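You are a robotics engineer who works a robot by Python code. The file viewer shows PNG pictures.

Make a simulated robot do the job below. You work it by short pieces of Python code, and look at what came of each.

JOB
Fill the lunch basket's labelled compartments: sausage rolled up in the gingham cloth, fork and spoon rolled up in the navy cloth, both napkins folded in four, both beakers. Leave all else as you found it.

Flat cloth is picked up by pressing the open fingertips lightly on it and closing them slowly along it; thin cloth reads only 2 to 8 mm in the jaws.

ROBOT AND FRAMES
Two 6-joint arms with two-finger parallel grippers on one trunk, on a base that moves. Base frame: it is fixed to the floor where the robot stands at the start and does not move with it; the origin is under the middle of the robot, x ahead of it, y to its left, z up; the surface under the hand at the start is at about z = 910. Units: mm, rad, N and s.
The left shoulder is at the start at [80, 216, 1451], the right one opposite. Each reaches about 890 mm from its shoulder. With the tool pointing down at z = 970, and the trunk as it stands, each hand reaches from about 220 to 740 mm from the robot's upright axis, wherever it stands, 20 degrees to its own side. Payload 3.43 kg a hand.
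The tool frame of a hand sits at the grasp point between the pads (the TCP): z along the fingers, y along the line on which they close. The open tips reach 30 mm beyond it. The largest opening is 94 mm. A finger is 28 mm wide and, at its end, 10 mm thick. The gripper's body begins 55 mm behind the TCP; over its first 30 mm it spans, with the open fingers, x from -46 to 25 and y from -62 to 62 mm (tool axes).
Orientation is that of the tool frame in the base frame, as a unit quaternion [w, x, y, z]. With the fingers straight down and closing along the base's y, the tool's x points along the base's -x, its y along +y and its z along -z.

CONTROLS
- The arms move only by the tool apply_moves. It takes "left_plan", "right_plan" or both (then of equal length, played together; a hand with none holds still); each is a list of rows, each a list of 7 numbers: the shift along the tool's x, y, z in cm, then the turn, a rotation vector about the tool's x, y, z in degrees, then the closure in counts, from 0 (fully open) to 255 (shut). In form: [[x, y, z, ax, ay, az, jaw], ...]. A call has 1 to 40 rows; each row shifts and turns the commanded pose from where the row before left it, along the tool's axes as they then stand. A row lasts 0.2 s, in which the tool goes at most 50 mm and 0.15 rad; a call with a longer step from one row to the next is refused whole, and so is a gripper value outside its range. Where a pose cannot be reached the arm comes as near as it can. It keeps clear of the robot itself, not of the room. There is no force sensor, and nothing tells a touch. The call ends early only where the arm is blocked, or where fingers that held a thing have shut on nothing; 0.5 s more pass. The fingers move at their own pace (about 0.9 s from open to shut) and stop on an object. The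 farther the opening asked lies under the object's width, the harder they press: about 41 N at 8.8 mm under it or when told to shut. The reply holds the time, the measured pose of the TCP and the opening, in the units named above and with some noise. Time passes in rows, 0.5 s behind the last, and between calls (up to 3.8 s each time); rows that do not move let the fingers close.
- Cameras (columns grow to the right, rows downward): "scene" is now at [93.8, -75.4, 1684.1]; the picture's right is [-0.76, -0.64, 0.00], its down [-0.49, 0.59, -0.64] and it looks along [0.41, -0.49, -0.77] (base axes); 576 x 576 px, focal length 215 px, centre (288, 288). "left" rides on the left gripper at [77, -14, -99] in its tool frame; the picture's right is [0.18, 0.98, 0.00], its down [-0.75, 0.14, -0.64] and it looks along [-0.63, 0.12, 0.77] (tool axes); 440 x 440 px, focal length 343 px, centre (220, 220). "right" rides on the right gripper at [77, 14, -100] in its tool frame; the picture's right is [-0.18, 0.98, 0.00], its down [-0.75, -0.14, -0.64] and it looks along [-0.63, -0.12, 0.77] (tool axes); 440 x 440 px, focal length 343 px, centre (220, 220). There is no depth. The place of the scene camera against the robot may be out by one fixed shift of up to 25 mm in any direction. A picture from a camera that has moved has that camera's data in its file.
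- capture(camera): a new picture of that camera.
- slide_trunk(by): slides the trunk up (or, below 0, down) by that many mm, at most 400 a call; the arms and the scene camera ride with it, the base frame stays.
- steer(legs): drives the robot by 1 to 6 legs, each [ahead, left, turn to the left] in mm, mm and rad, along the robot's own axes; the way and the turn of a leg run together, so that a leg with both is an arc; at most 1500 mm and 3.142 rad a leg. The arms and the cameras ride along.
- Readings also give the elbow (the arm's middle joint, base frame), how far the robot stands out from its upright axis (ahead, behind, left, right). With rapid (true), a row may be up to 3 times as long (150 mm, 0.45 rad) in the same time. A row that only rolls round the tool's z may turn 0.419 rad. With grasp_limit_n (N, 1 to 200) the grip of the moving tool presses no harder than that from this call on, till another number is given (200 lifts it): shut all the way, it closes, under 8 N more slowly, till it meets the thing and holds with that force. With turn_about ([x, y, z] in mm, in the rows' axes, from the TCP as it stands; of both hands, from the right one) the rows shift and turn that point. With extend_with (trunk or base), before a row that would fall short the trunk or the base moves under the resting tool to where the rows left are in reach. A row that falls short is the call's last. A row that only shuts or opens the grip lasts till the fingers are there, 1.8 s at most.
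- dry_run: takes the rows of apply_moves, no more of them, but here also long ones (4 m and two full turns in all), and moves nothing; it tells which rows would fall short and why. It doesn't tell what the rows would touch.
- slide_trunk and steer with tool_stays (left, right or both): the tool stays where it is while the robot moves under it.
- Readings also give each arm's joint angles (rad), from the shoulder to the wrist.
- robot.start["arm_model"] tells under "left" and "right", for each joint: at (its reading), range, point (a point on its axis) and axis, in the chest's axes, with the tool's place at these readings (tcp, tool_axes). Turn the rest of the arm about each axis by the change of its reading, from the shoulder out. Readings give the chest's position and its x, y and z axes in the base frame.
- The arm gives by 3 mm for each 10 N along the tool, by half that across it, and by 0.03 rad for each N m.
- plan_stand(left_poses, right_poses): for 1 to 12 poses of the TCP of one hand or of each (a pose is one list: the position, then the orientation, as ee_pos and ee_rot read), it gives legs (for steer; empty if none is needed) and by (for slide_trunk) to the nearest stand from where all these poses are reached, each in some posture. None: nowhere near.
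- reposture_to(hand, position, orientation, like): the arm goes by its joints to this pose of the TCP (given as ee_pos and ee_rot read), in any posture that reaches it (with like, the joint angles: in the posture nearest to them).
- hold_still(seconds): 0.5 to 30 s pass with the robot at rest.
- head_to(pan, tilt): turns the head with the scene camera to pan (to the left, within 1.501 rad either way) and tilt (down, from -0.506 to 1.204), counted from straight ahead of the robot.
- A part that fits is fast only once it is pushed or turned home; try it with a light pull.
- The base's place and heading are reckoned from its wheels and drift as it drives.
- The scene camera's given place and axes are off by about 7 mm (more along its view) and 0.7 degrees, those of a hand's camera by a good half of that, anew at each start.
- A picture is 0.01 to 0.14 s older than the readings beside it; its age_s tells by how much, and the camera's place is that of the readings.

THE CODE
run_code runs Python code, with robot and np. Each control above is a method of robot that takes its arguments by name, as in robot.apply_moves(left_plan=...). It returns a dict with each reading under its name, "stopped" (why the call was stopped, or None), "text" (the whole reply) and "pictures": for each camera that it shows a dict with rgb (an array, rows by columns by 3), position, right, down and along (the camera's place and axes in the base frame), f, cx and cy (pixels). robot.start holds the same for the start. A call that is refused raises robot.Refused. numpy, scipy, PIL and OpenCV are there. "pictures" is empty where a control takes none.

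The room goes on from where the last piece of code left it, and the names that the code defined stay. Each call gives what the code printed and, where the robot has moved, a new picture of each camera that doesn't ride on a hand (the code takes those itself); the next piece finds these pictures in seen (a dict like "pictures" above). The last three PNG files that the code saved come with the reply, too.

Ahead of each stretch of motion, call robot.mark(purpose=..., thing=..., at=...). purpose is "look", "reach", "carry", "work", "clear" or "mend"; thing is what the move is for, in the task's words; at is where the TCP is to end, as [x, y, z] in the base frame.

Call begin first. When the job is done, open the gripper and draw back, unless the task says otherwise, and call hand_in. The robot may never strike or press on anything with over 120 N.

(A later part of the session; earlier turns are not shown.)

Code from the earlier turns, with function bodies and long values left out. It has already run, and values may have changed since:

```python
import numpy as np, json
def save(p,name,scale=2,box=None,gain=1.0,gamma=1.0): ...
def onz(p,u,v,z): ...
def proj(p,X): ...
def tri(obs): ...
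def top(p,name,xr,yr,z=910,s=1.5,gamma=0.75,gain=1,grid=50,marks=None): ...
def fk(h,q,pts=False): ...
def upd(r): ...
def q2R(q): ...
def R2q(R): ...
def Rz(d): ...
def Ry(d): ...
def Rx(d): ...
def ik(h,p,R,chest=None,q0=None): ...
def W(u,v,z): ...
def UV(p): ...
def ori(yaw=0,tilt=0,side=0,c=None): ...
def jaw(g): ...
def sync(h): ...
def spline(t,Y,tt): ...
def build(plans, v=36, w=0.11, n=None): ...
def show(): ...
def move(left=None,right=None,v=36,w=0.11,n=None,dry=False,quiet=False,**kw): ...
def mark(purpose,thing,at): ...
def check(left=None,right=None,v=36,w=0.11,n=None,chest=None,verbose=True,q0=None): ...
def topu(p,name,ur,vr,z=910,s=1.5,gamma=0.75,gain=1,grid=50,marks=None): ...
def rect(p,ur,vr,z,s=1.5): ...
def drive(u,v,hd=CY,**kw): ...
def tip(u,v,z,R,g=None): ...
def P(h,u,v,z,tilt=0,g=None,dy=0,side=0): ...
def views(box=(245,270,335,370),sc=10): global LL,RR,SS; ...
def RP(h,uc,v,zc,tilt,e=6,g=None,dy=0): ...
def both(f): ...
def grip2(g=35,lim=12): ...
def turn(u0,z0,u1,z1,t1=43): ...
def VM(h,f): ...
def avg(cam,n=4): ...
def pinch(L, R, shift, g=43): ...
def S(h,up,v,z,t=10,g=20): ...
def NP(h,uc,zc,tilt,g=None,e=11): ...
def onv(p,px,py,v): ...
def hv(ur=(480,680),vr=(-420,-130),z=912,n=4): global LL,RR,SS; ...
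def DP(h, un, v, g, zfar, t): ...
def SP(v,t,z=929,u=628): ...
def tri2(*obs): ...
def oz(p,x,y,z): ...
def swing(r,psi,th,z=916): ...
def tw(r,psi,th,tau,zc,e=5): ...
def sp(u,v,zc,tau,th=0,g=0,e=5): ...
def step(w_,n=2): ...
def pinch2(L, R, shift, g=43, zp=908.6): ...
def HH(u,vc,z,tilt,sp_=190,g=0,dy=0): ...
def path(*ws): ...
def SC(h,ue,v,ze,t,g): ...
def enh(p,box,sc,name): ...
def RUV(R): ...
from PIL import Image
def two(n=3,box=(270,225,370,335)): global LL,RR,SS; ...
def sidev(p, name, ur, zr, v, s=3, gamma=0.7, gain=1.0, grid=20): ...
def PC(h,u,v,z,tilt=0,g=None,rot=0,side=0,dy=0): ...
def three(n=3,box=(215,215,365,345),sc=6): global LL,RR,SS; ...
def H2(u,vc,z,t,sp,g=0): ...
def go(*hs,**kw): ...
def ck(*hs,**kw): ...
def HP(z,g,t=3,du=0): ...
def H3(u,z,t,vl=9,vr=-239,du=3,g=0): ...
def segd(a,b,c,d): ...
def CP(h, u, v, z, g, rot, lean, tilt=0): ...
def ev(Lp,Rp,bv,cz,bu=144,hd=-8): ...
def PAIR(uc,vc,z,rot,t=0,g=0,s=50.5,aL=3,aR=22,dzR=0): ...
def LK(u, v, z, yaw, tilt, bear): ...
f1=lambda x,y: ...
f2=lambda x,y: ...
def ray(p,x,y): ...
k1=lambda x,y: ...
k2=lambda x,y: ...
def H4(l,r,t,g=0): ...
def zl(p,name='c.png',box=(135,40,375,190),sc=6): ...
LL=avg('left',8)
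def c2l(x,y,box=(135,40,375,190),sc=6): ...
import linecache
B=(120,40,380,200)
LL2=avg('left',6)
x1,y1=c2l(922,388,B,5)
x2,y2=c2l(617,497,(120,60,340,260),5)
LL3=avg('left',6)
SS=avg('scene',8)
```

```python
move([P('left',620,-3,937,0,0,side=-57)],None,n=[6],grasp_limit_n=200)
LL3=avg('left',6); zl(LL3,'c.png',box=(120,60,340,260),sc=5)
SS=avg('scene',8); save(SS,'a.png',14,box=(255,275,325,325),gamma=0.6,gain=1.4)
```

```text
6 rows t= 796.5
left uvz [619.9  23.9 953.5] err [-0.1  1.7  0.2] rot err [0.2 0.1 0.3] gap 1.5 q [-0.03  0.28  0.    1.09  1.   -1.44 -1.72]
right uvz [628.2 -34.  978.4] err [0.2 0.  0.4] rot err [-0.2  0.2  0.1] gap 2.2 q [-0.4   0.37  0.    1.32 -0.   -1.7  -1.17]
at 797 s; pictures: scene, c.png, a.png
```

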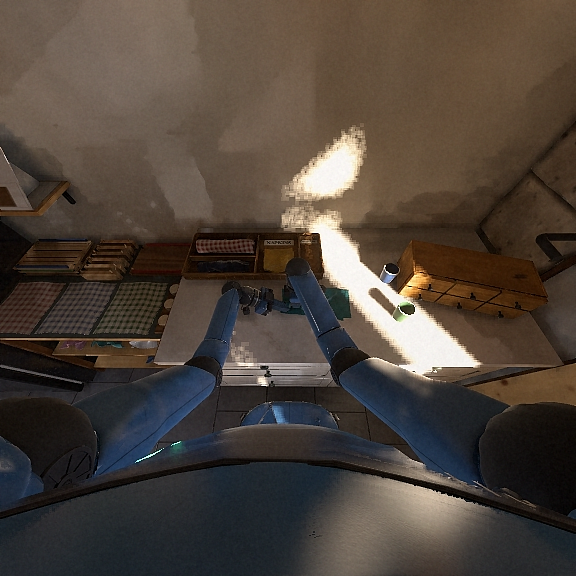

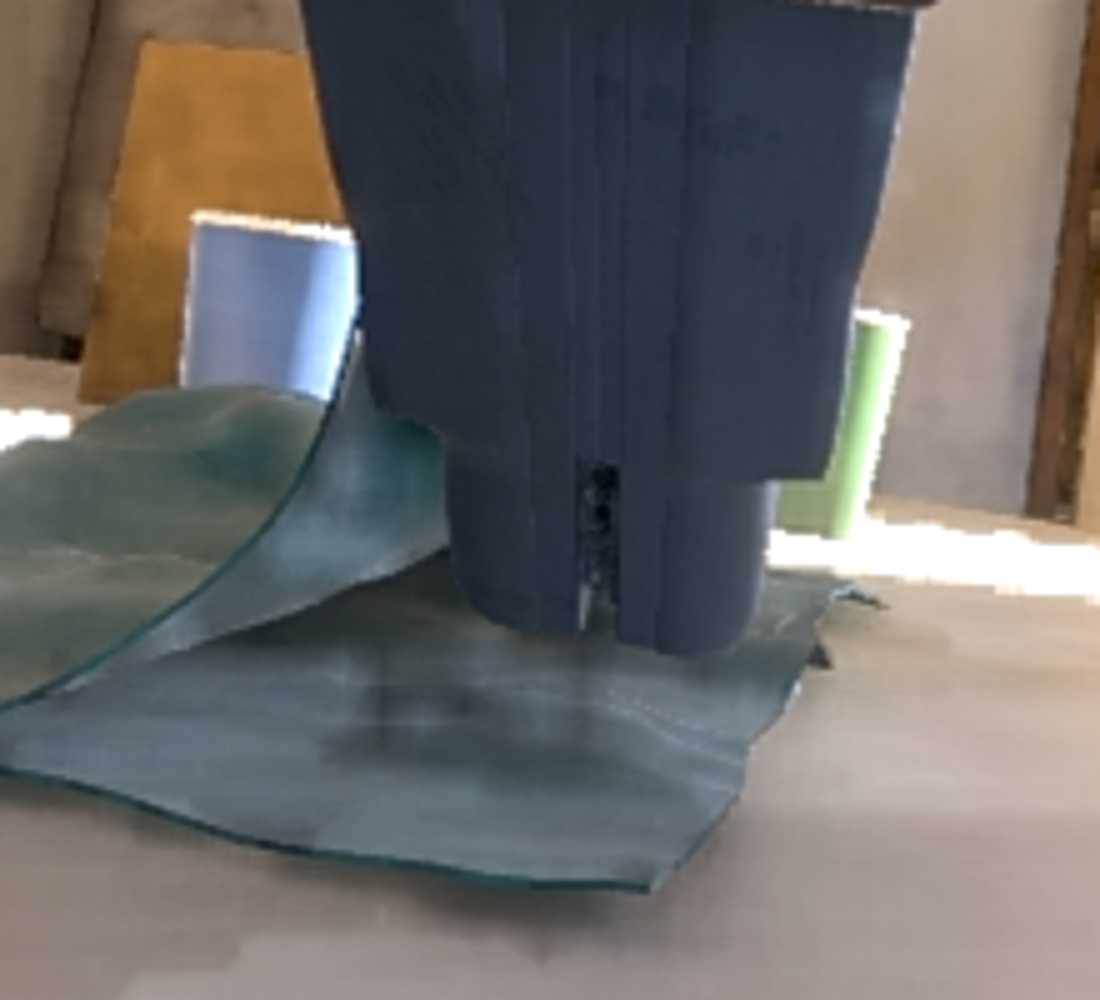

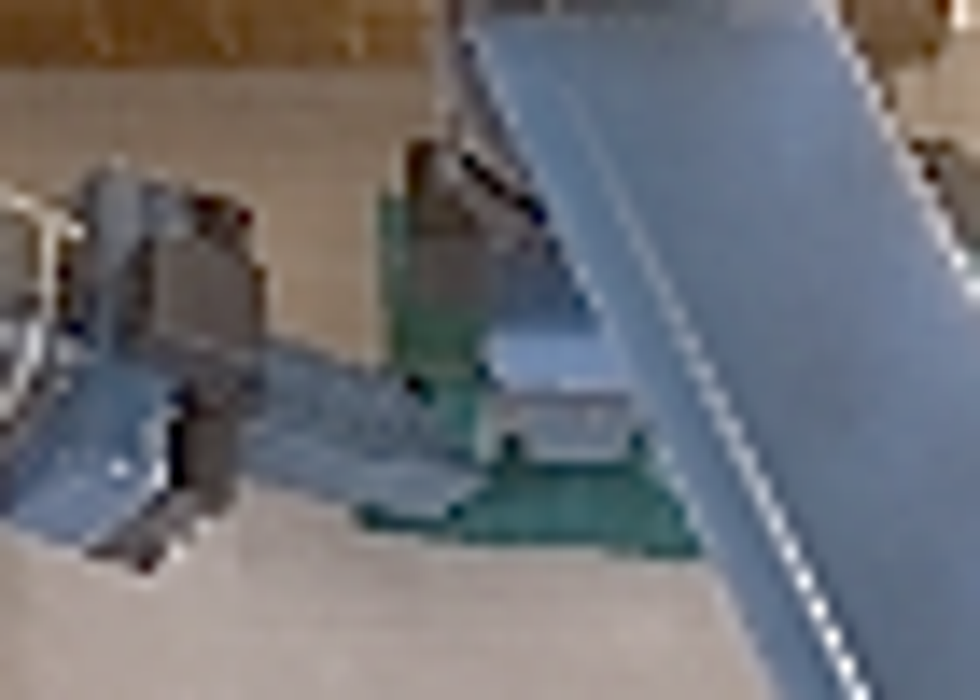

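```python
Rw=[P('right',629,-34,949,0,16),P('right',626,-42,975,3,22),PC('right',600,-130,990,6,36,-40),PC('right',575,-208,975,4,44,-85)]
ok=check(None,Rw); r=move(None,Rw,dry=True,w=0.13)
if ok and 'every row' in r['text']:
    mark('mend','teal napkin (right corner of the top layer)',Rw[-1][0])
    move(None,Rw,v=[20,16,34,34],n=[3,2,1,1],w=0.13)
    three(6,(240,230,400,350),6)
    topu(SS,'c.png',(540,780),(-300,100),z=913,s=3.2,gamma=0.6,gain=1.2,grid=20)
```

```text
right 17 rows; bad [] [] qmin [-0.4   0.12  0.    1.33 -0.09 -1.88 -1.17] qmax [-0.08  0.37  0.    1.76  0.   -1.7  -0.02] maxstep 0.15 elbow zmin 1148
15 rows; every row is in reach
18 rows t= 801.1
left uvz [619.7  23.8 953.6] err [-0.3  1.6  0.3] rot err [0.3 0.  0.2] gap 1.5 q [-0.03  0.28  0.    1.09  1.   -1.44 -1.72]
right uvz [ 573.8 -205.8 1005.6] err [-1.   0.1  0.7] rot err [ 0.1 -0.2  0. ] gap 44.4 q [-0.08  0.11  0.    1.77 -0.07 -1.88 -0.02]
at 801 s; pictures: scene, a.png, b.png, c.png
```

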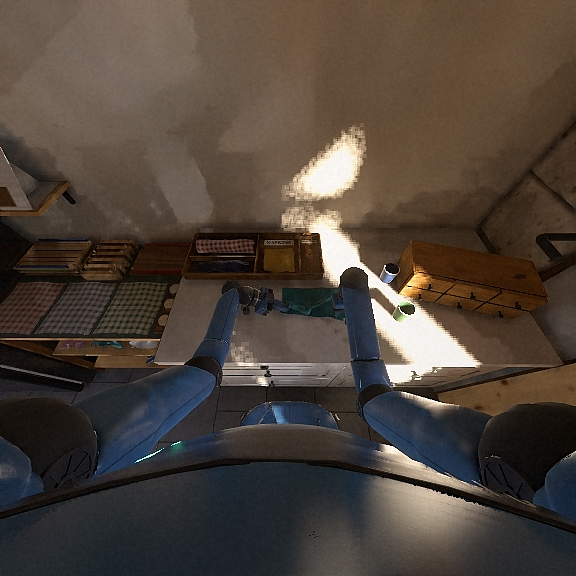

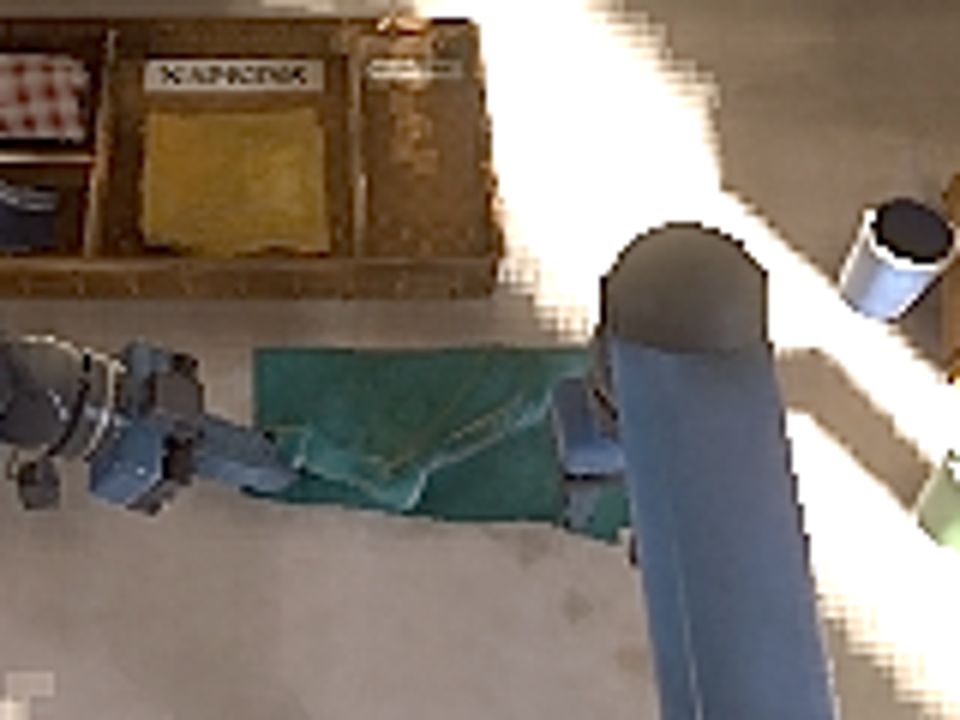

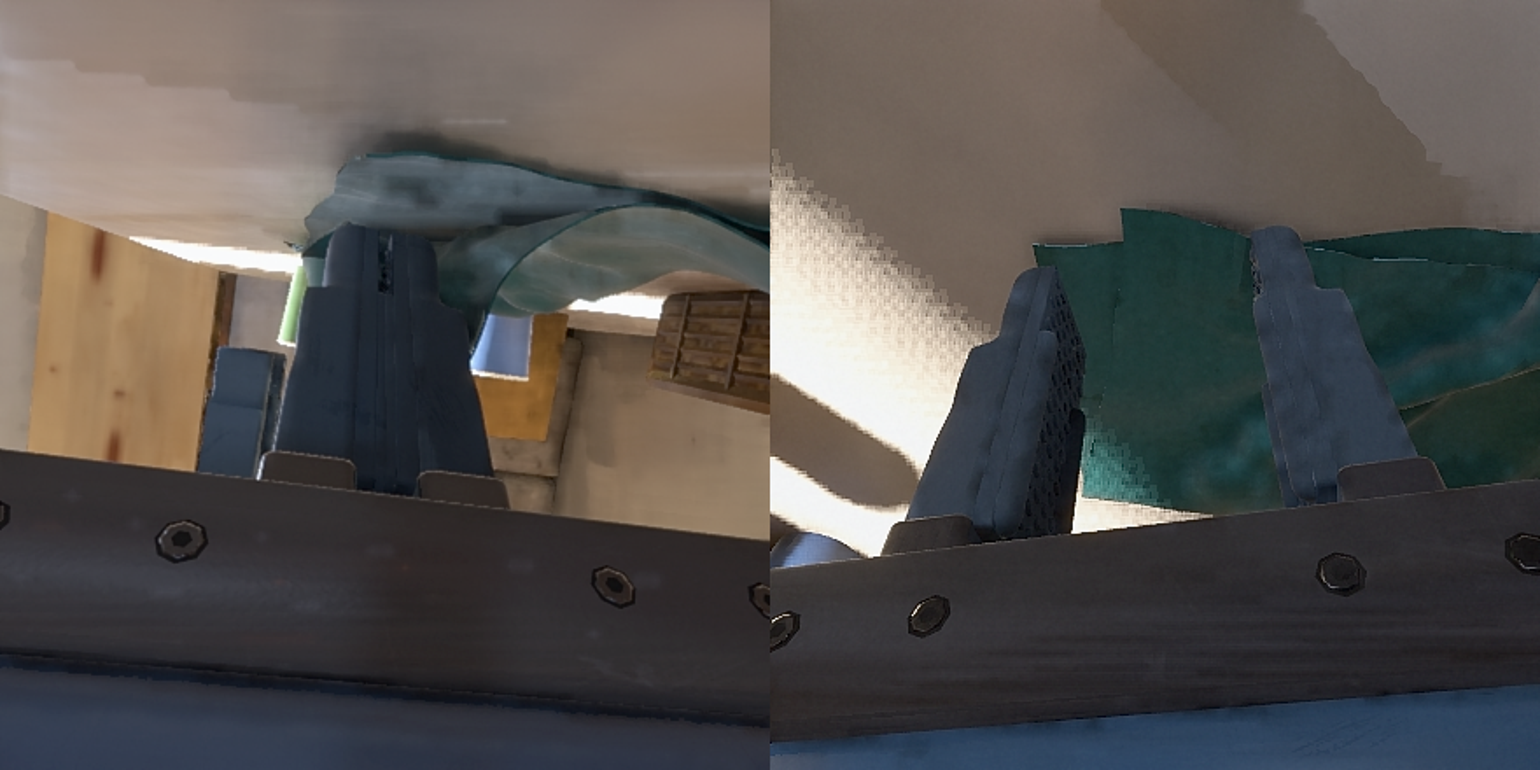

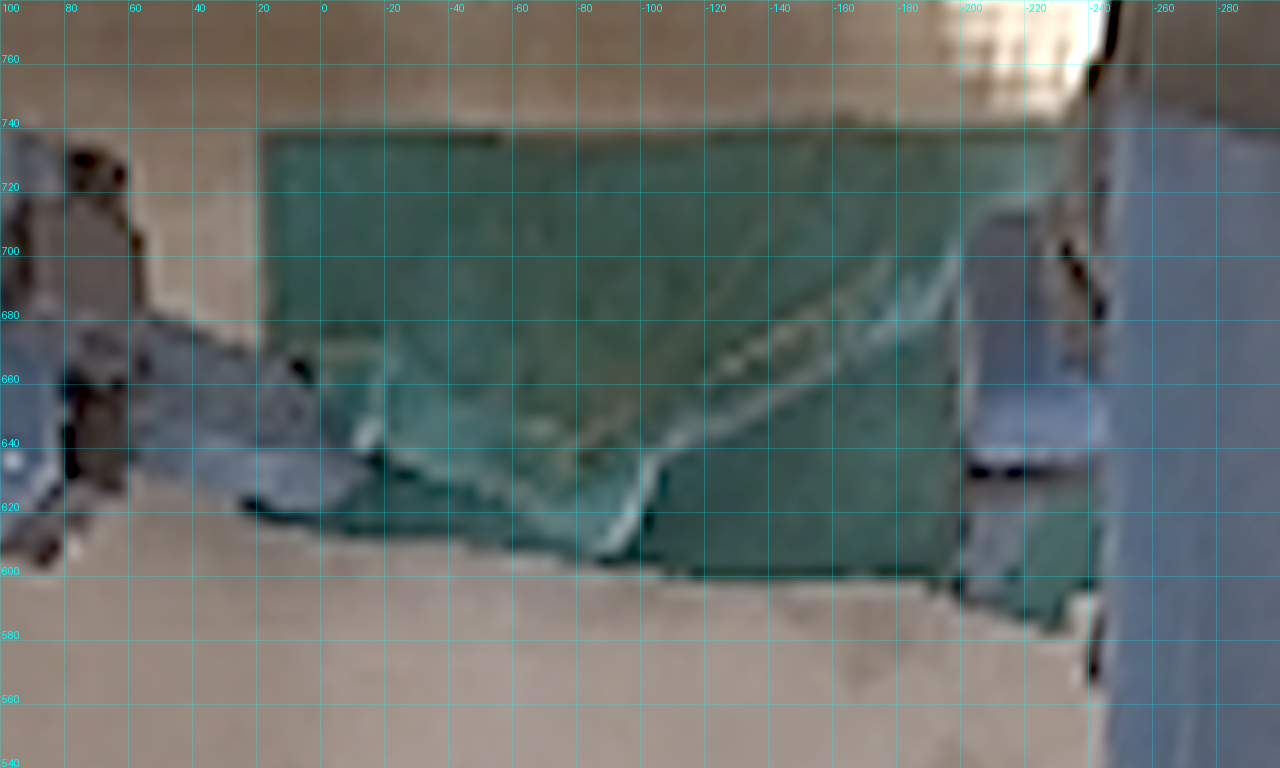

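```python
RR=avg('right',12)
topu(RR,'a.png',(550,680),(-290,-110),z=912,s=7,gamma=0.6,gain=1.4,grid=10)
im=RR['rgb'][90:230,120:440].astype(float)
Image.fromarray((255*np.clip(im/255*1.7,0,1)**0.7).astype(np.uint8)).rotate(180).resize((1600,700),Image.BICUBIC).save('b.png')
print(UV(RR['position']))
for nm,(x,y) in dict(tc=((1121-770)/1.75,208/1.75),bc=((1032-770)/1.75,244/1.75),x=((1124-770)/1.75,241/1.75)).items(): print(nm,oz(RR,x,y,912),oz(RR,x,y,916))
```

```text
[ 491.67056985 -193.1105137  1103.91241106]
tc [ 576.4 -225.8  912. ] [ 574.7 -225.1  916. ]
bc [ 587.7 -259.5  912. ] [ 585.7 -258.1  916. ]
x [ 588.6 -226.4  912. ] [ 586.6 -225.7  916. ]
at 801 s; pictures: a.png, b.png
```

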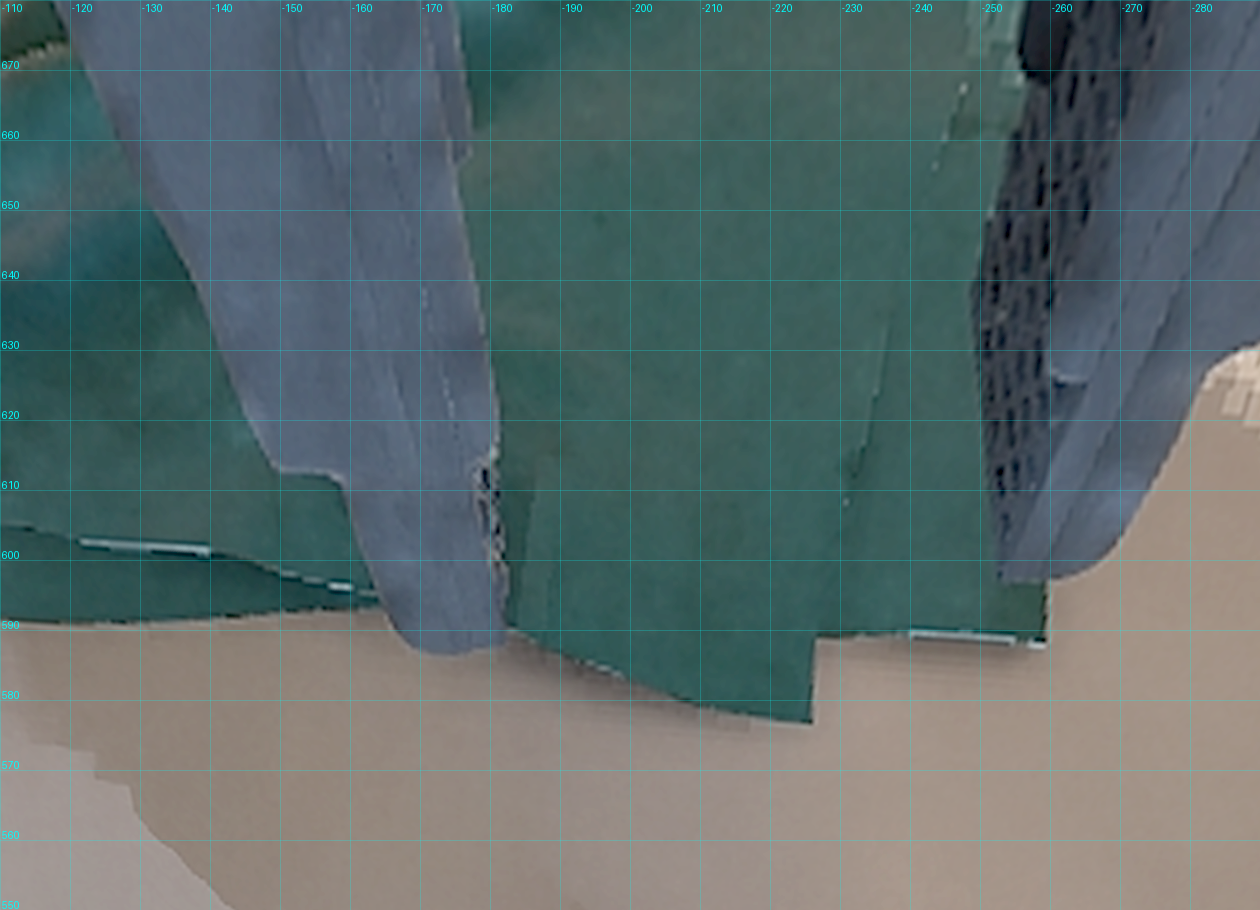

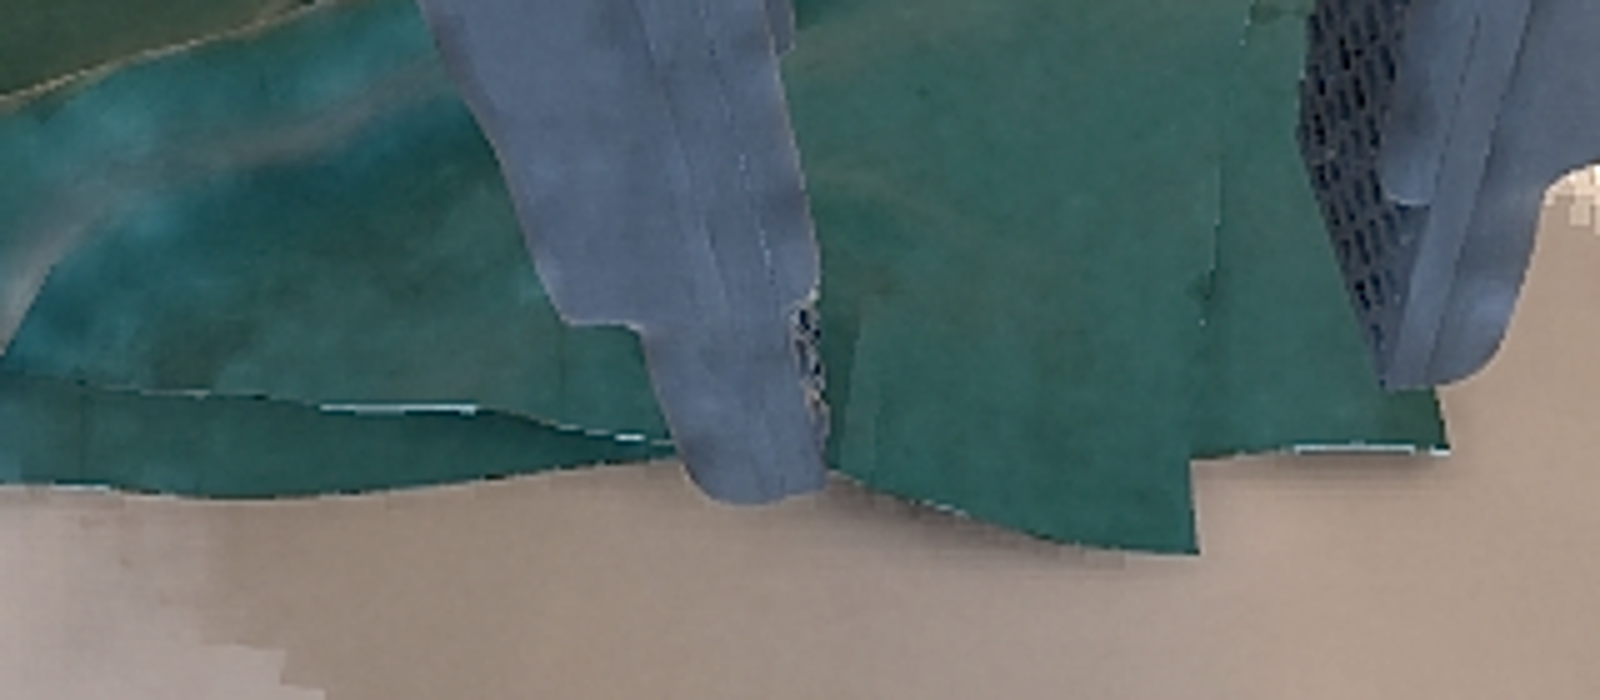

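```python
R0=RR
Rw=[PC('right',572,-231,922,3,30,-90)]
ok=check(None,Rw)
if ok:
    move(None,Rw,v=20)
    RR=avg('right',8)
    topu(RR,'a.png',(540,640),(-290,-150),z=912,s=9,gamma=0.6,gain=1.4,grid=10)
    im=RR['rgb'][90:230,120:340].astype(float)
    Image.fromarray((255*np.clip(im/255*1.7,0,1)**0.7).astype(np.uint8)).rotate(180).resize((1320,840),Image.BICUBIC).save('b.png')
```

```text
right 2 rows; bad [] [] qmin [-0.08  0.1   0.    1.62 -0.07 -1.88 -0.02] qmax [-0.01  0.12  0.    1.76 -0.05 -1.72  0.01] maxstep 0.08 elbow zmin 1147
3 rows t= 802.2
left uvz [619.8  23.7 953.5] err [-0.2  1.5  0.2] rot err [0.3 0.  0.2] gap 1.5 q [-0.03  0.28  0.    1.09  1.   -1.44 -1.72]
right uvz [ 571.5 -228.8  952.3] err [-0.5  0.6  0.3] rot err [ 0.1  0.  -0. ] gap 30.3 q [-0.01  0.09  0.    1.63 -0.05 -1.72  0.01]
at 802 s; pictures: scene, a.png, b.png
```

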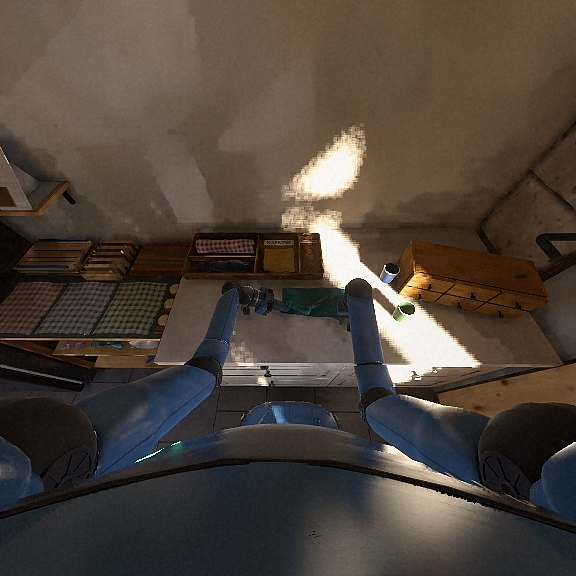

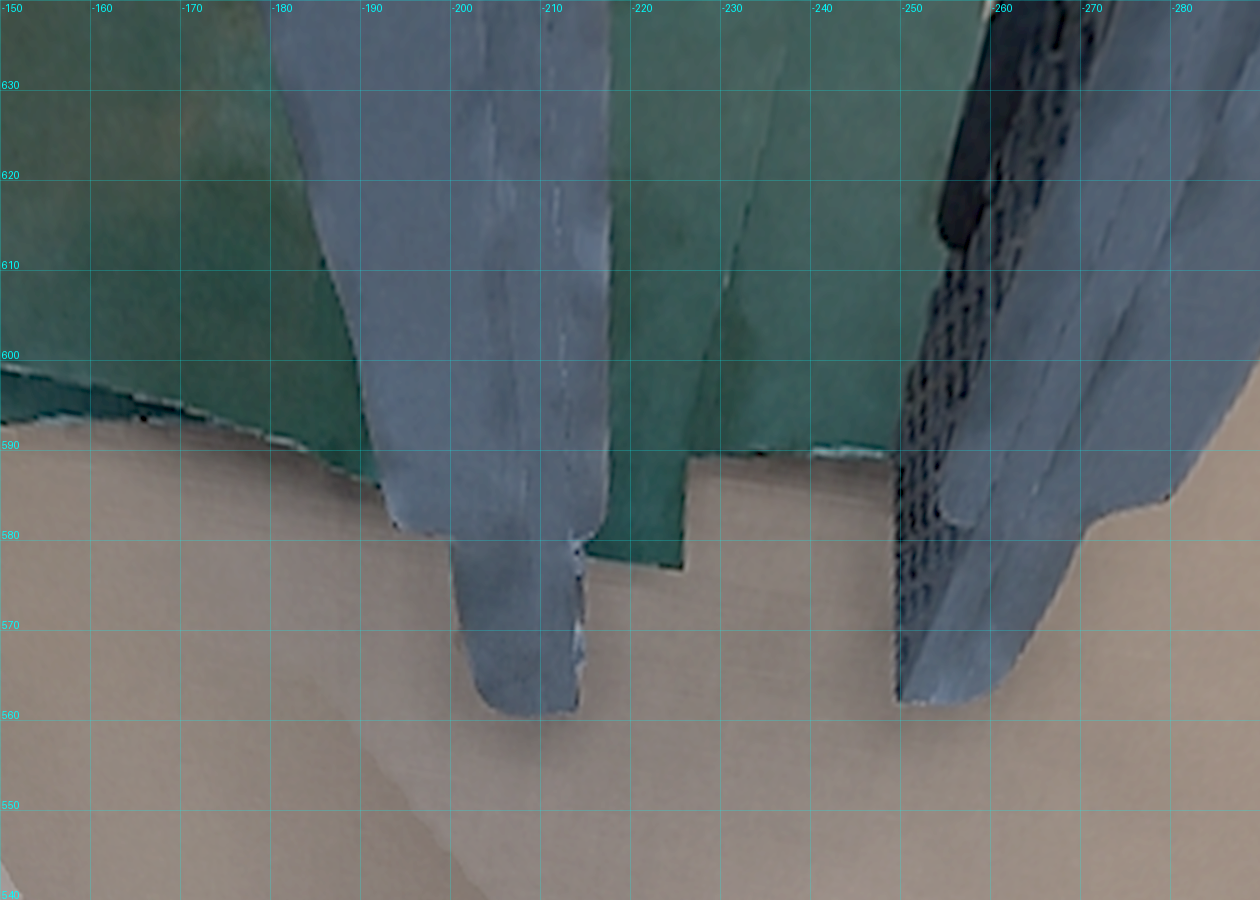

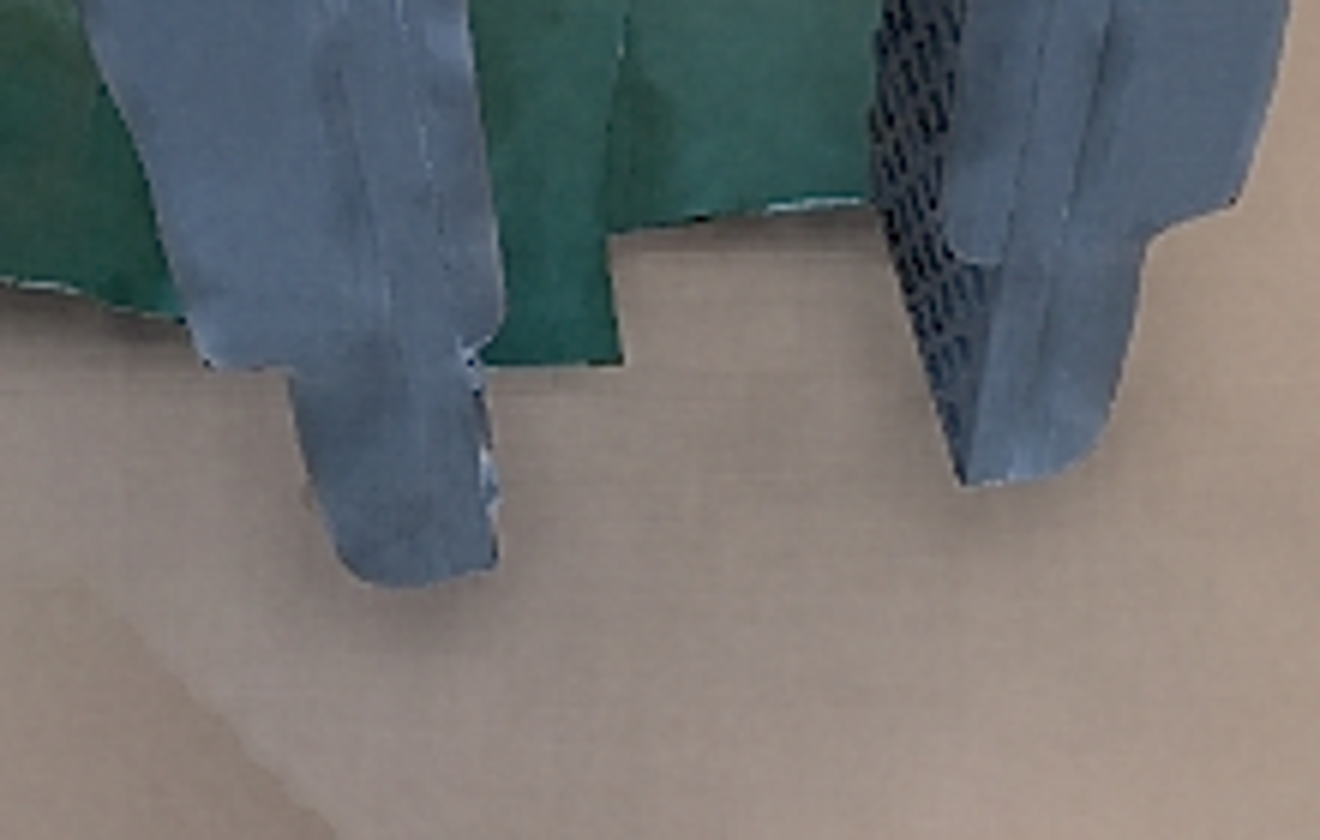

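```python
move(None,[PC('right',574.5,-236,916,3,30,-90),PC('right',574.5,-236,910.3,3,30,-90),PC('right',574.5,-236,910.3,3,30,-90),PC('right',556,-248,910.3,3,30,-90)],n=[1,2,1,5])
RR=avg('right',8)
topu(RR,'a.png',(530,640),(-300,-150),z=912,s=8,gamma=0.6,gain=1.4,grid=10)
SS=avg('scene',8); topu(SS,'c.png',(540,780),(-300,100),z=913,s=3.2,gamma=0.6,gain=1.2,grid=20)
```

```text
9 rows t= 804.3
left uvz [619.6  24.  953.6] err [-0.4  1.8  0.3] rot err [0.2 0.  0.1] gap 1.5 q [-0.03  0.28  0.    1.09  1.   -1.44 -1.72]
right uvz [ 556.1 -245.6  942.3] err [0.1 0.8 2. ] rot err [ 0.2 -0.5  0.1] gap 30.3 q [ 0.03  0.05  0.    1.65 -0.05 -1.69 -0.04]
at 804 s; pictures: scene, a.png, c.png
```

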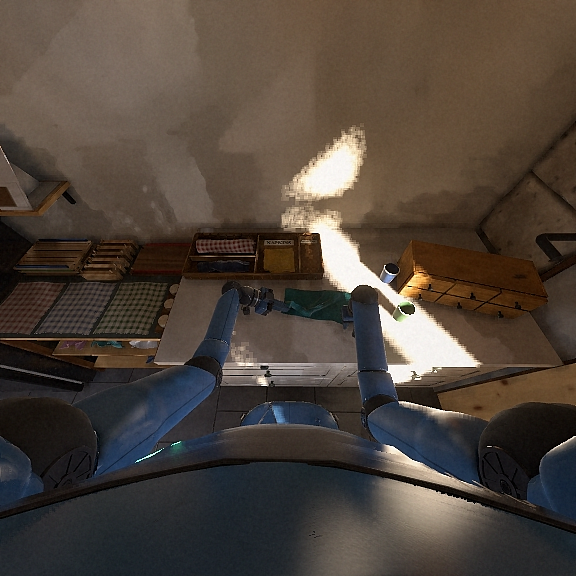

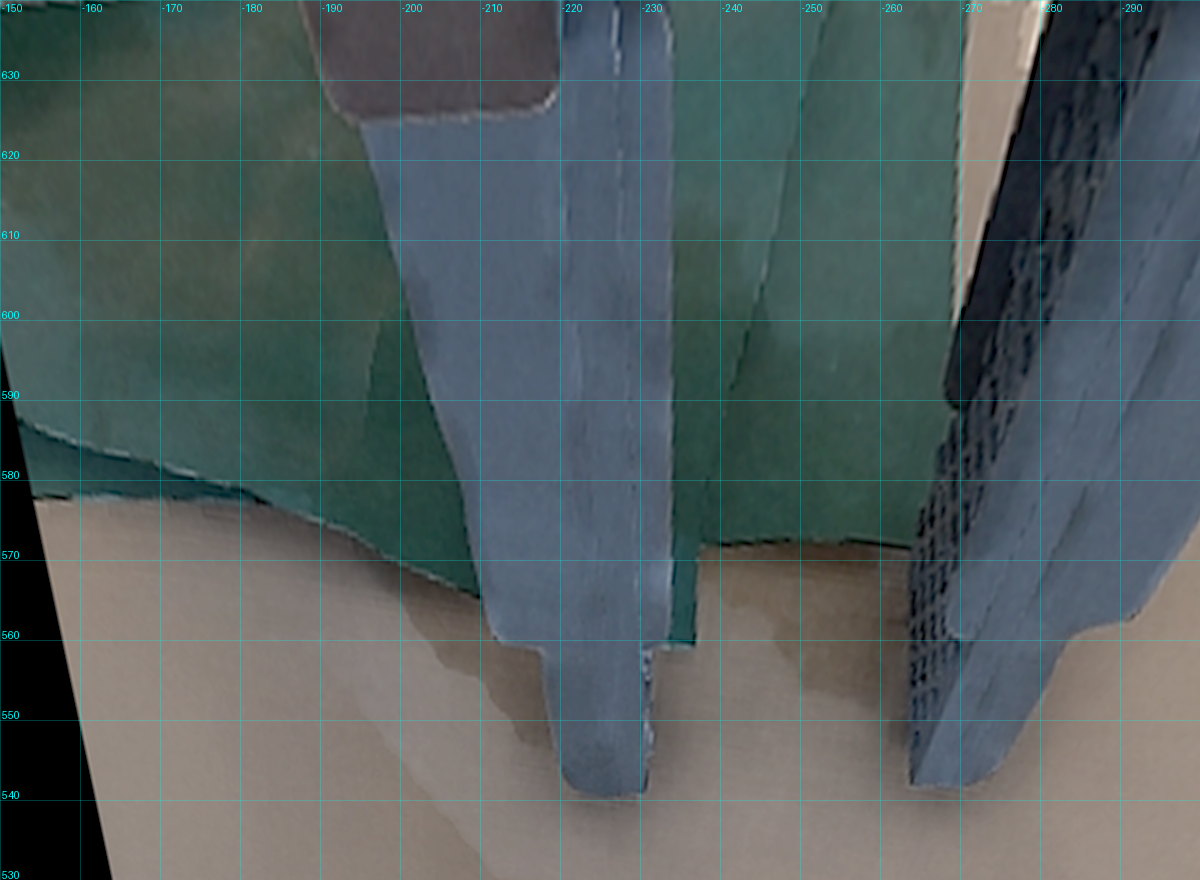

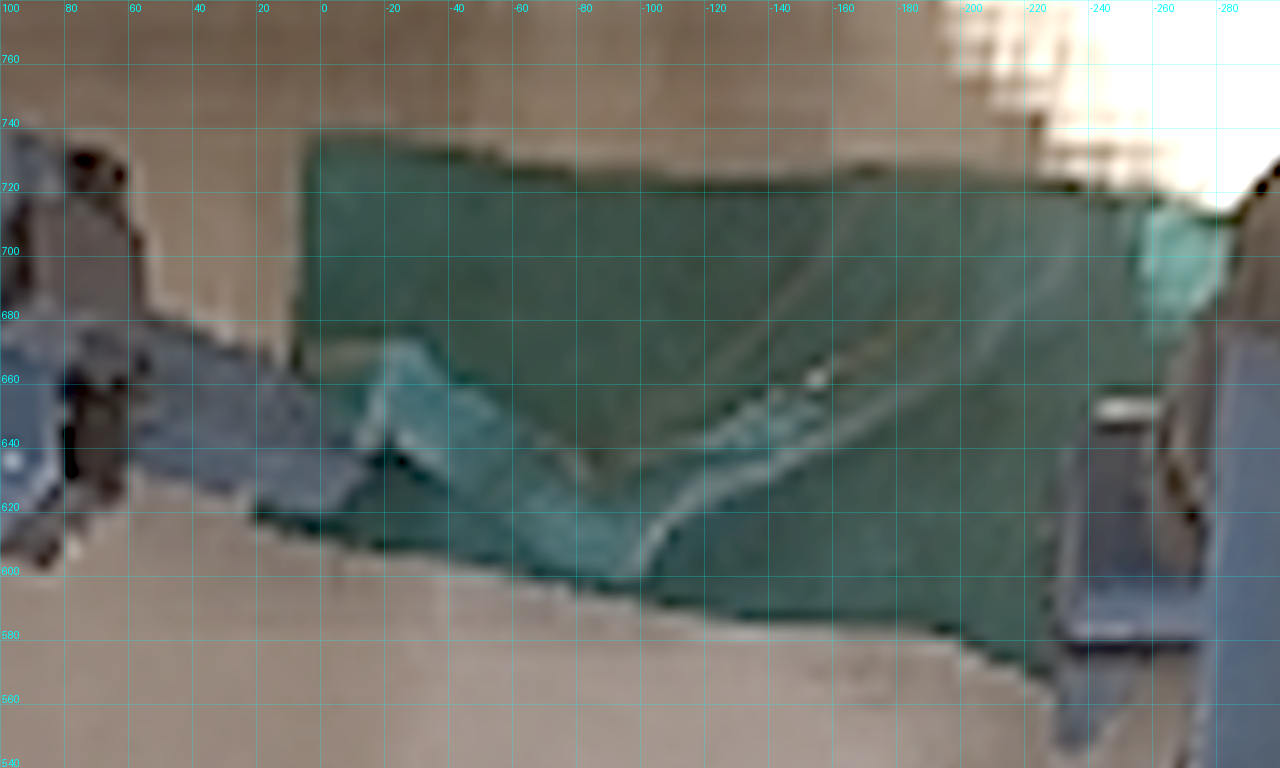

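```python
Lw=[P('left',622,-4,930,0,0,side=-48),P('left',624,-5,922,0,0,side=-37),P('left',624,-5,917.5,0,0,side=-35)]
Rw=[PC('right',557,-247,920,3,33,-90),PC('right',573,-226,920,1,40,-92),PC('right',573,-226,911,0.5,40,-92)]
ok=check(Lw,Rw); r=move(Lw,Rw,dry=True,n=[2,3,2])
if ok and 'every row' in r['text']:
    mark('mend','teal napkin (right corner of the top layer)',Rw[-1][0])
    move(Lw,Rw,n=[2,3,2])
    three(6,(240,230,400,350),6)
    topu(RR,'c.png',(540,650),(-300,-150),z=912,s=8,gamma=0.6,gain=1.4,grid=10)
```

```text
left 5 rows; bad [] [] qmin [-0.17  0.27  0.    1.08  0.61 -1.44 -1.73] qmax [-0.03  0.29  0.    1.23  1.01 -1.42 -1.47] maxstep 0.11 elbow zmin 1165
right 5 rows; bad [] [] qmin [-0.    0.05  0.    1.59 -0.05 -1.72 -0.03] qmax [ 0.03  0.1   0.    1.67 -0.01 -1.68  0.04] maxstep 0.04 elbow zmin 1144
7 rows; every row is in reach
7 rows t= 806.0
left uvz [624.2  14.  943.8] err [0.2 1.8 1.7] rot err [-0.1 -0.   0.1] gap 1.5 q [-0.17  0.28  0.    1.24  0.61 -1.43 -1.47]
right uvz [ 572.3 -225.4  942.2] err [-0.7  0.3  1.2] rot err [-0.2  0.1  0.1] gap 40.3 q [-0.    0.1   0.    1.59 -0.01 -1.69  0.04]
at 806 s; pictures: scene, a.png, b.png, c.png
```

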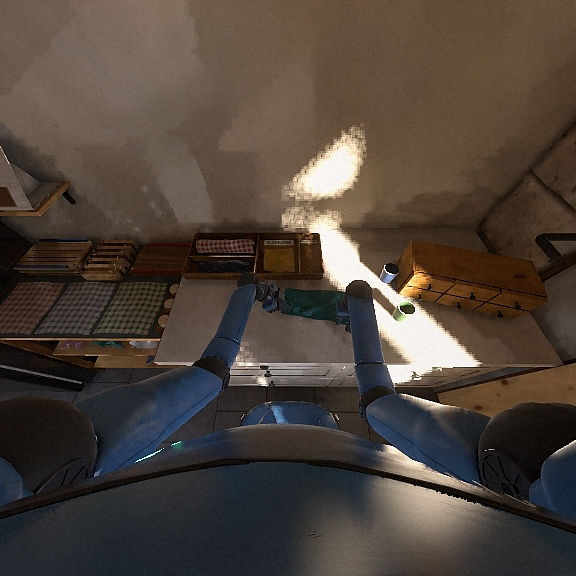

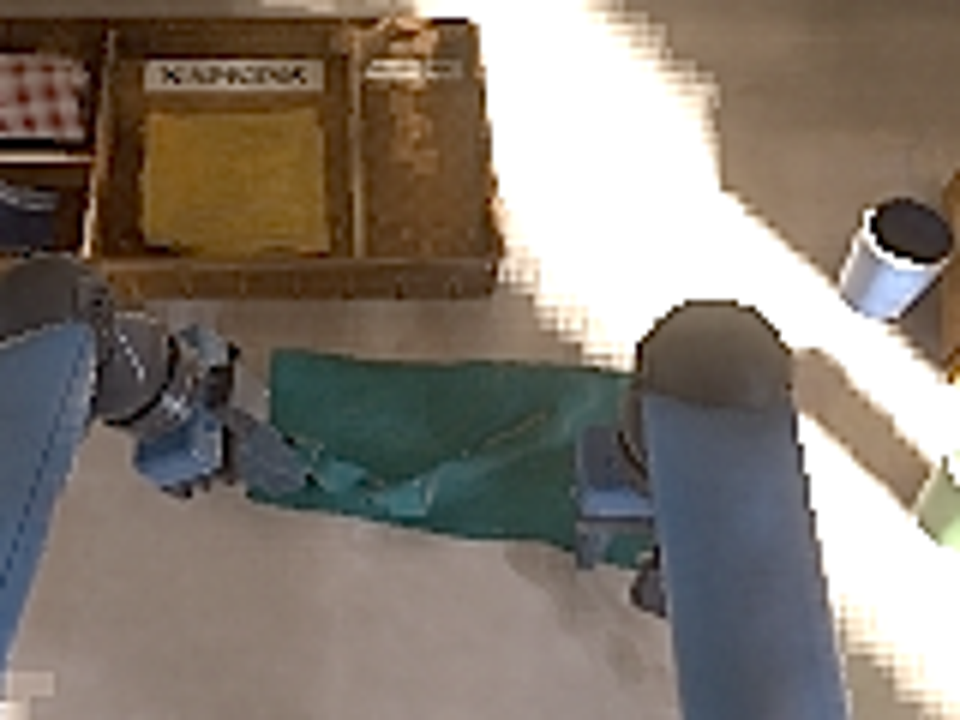

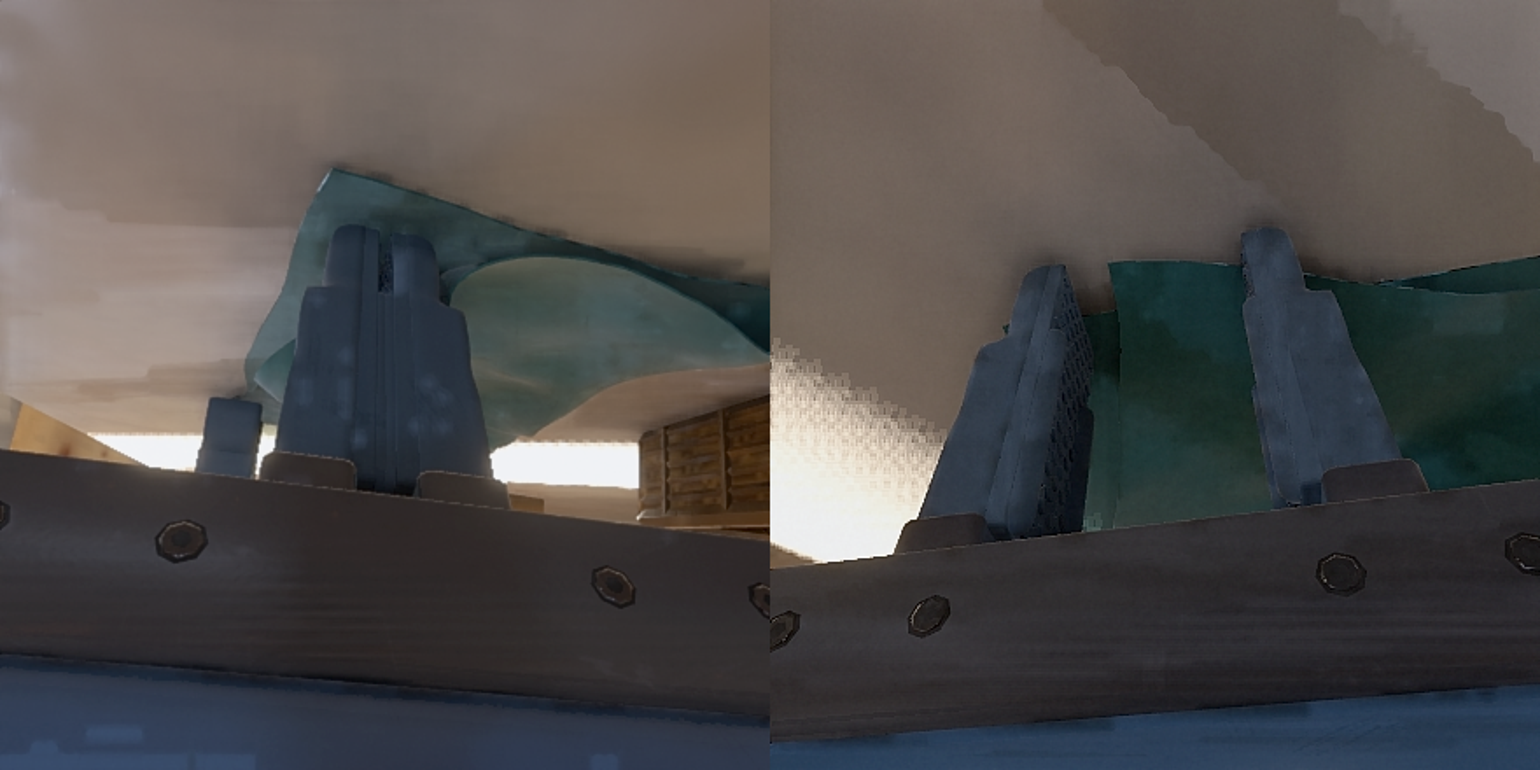

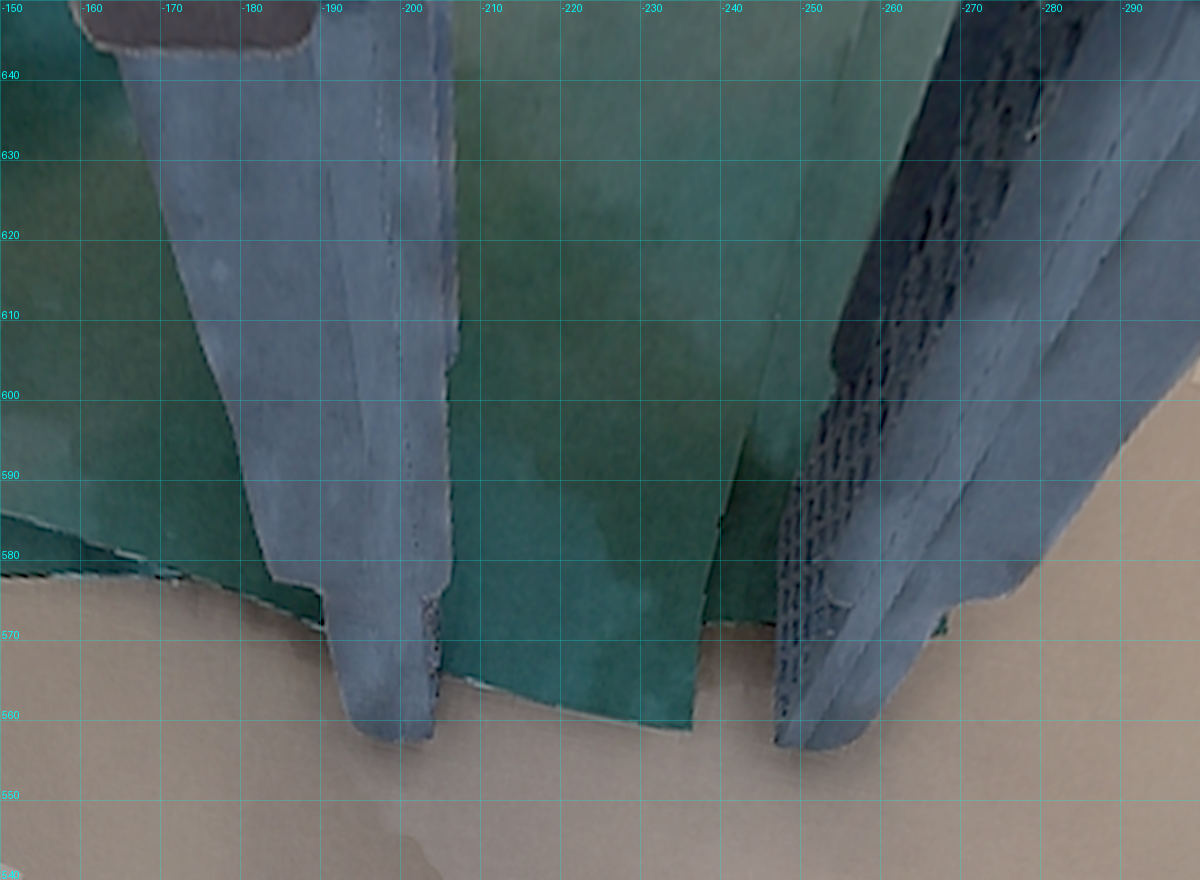

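```python
Lw=[P('left',624,-5,916.3,0,0,side=-35)]*2
Rw=[PC('right',573,-226,910.8,0.5,40,-92),PC('right',572.5,-245,910.8,0.5,0,-92)]
move(Lw,Rw,n=[1,11],grasp_limit_n=200)
three(6,(240,230,400,350),6)
topu(RR,'c.png',(540,650),(-300,-150),z=912,s=8,gamma=0.6,gain=1.4,grid=10)
```

```text
12 rows t= 809.3
left uvz [624.   13.9 943.7] err [0.  1.7 2.8] rot err [-0.1 -0.2  0.1] gap 1.5 q [-0.17  0.28  0.    1.24  0.61 -1.43 -1.47]
right uvz [ 572.  -243.7  941.9] err [-0.5  1.1  1.1] rot err [ 0.1 -0.2 -0.1] gap 1.9 q [ 0.05  0.09  0.    1.59 -0.   -1.68 -0.01]
at 809 s; pictures: scene, a.png, b.png, c.png
```

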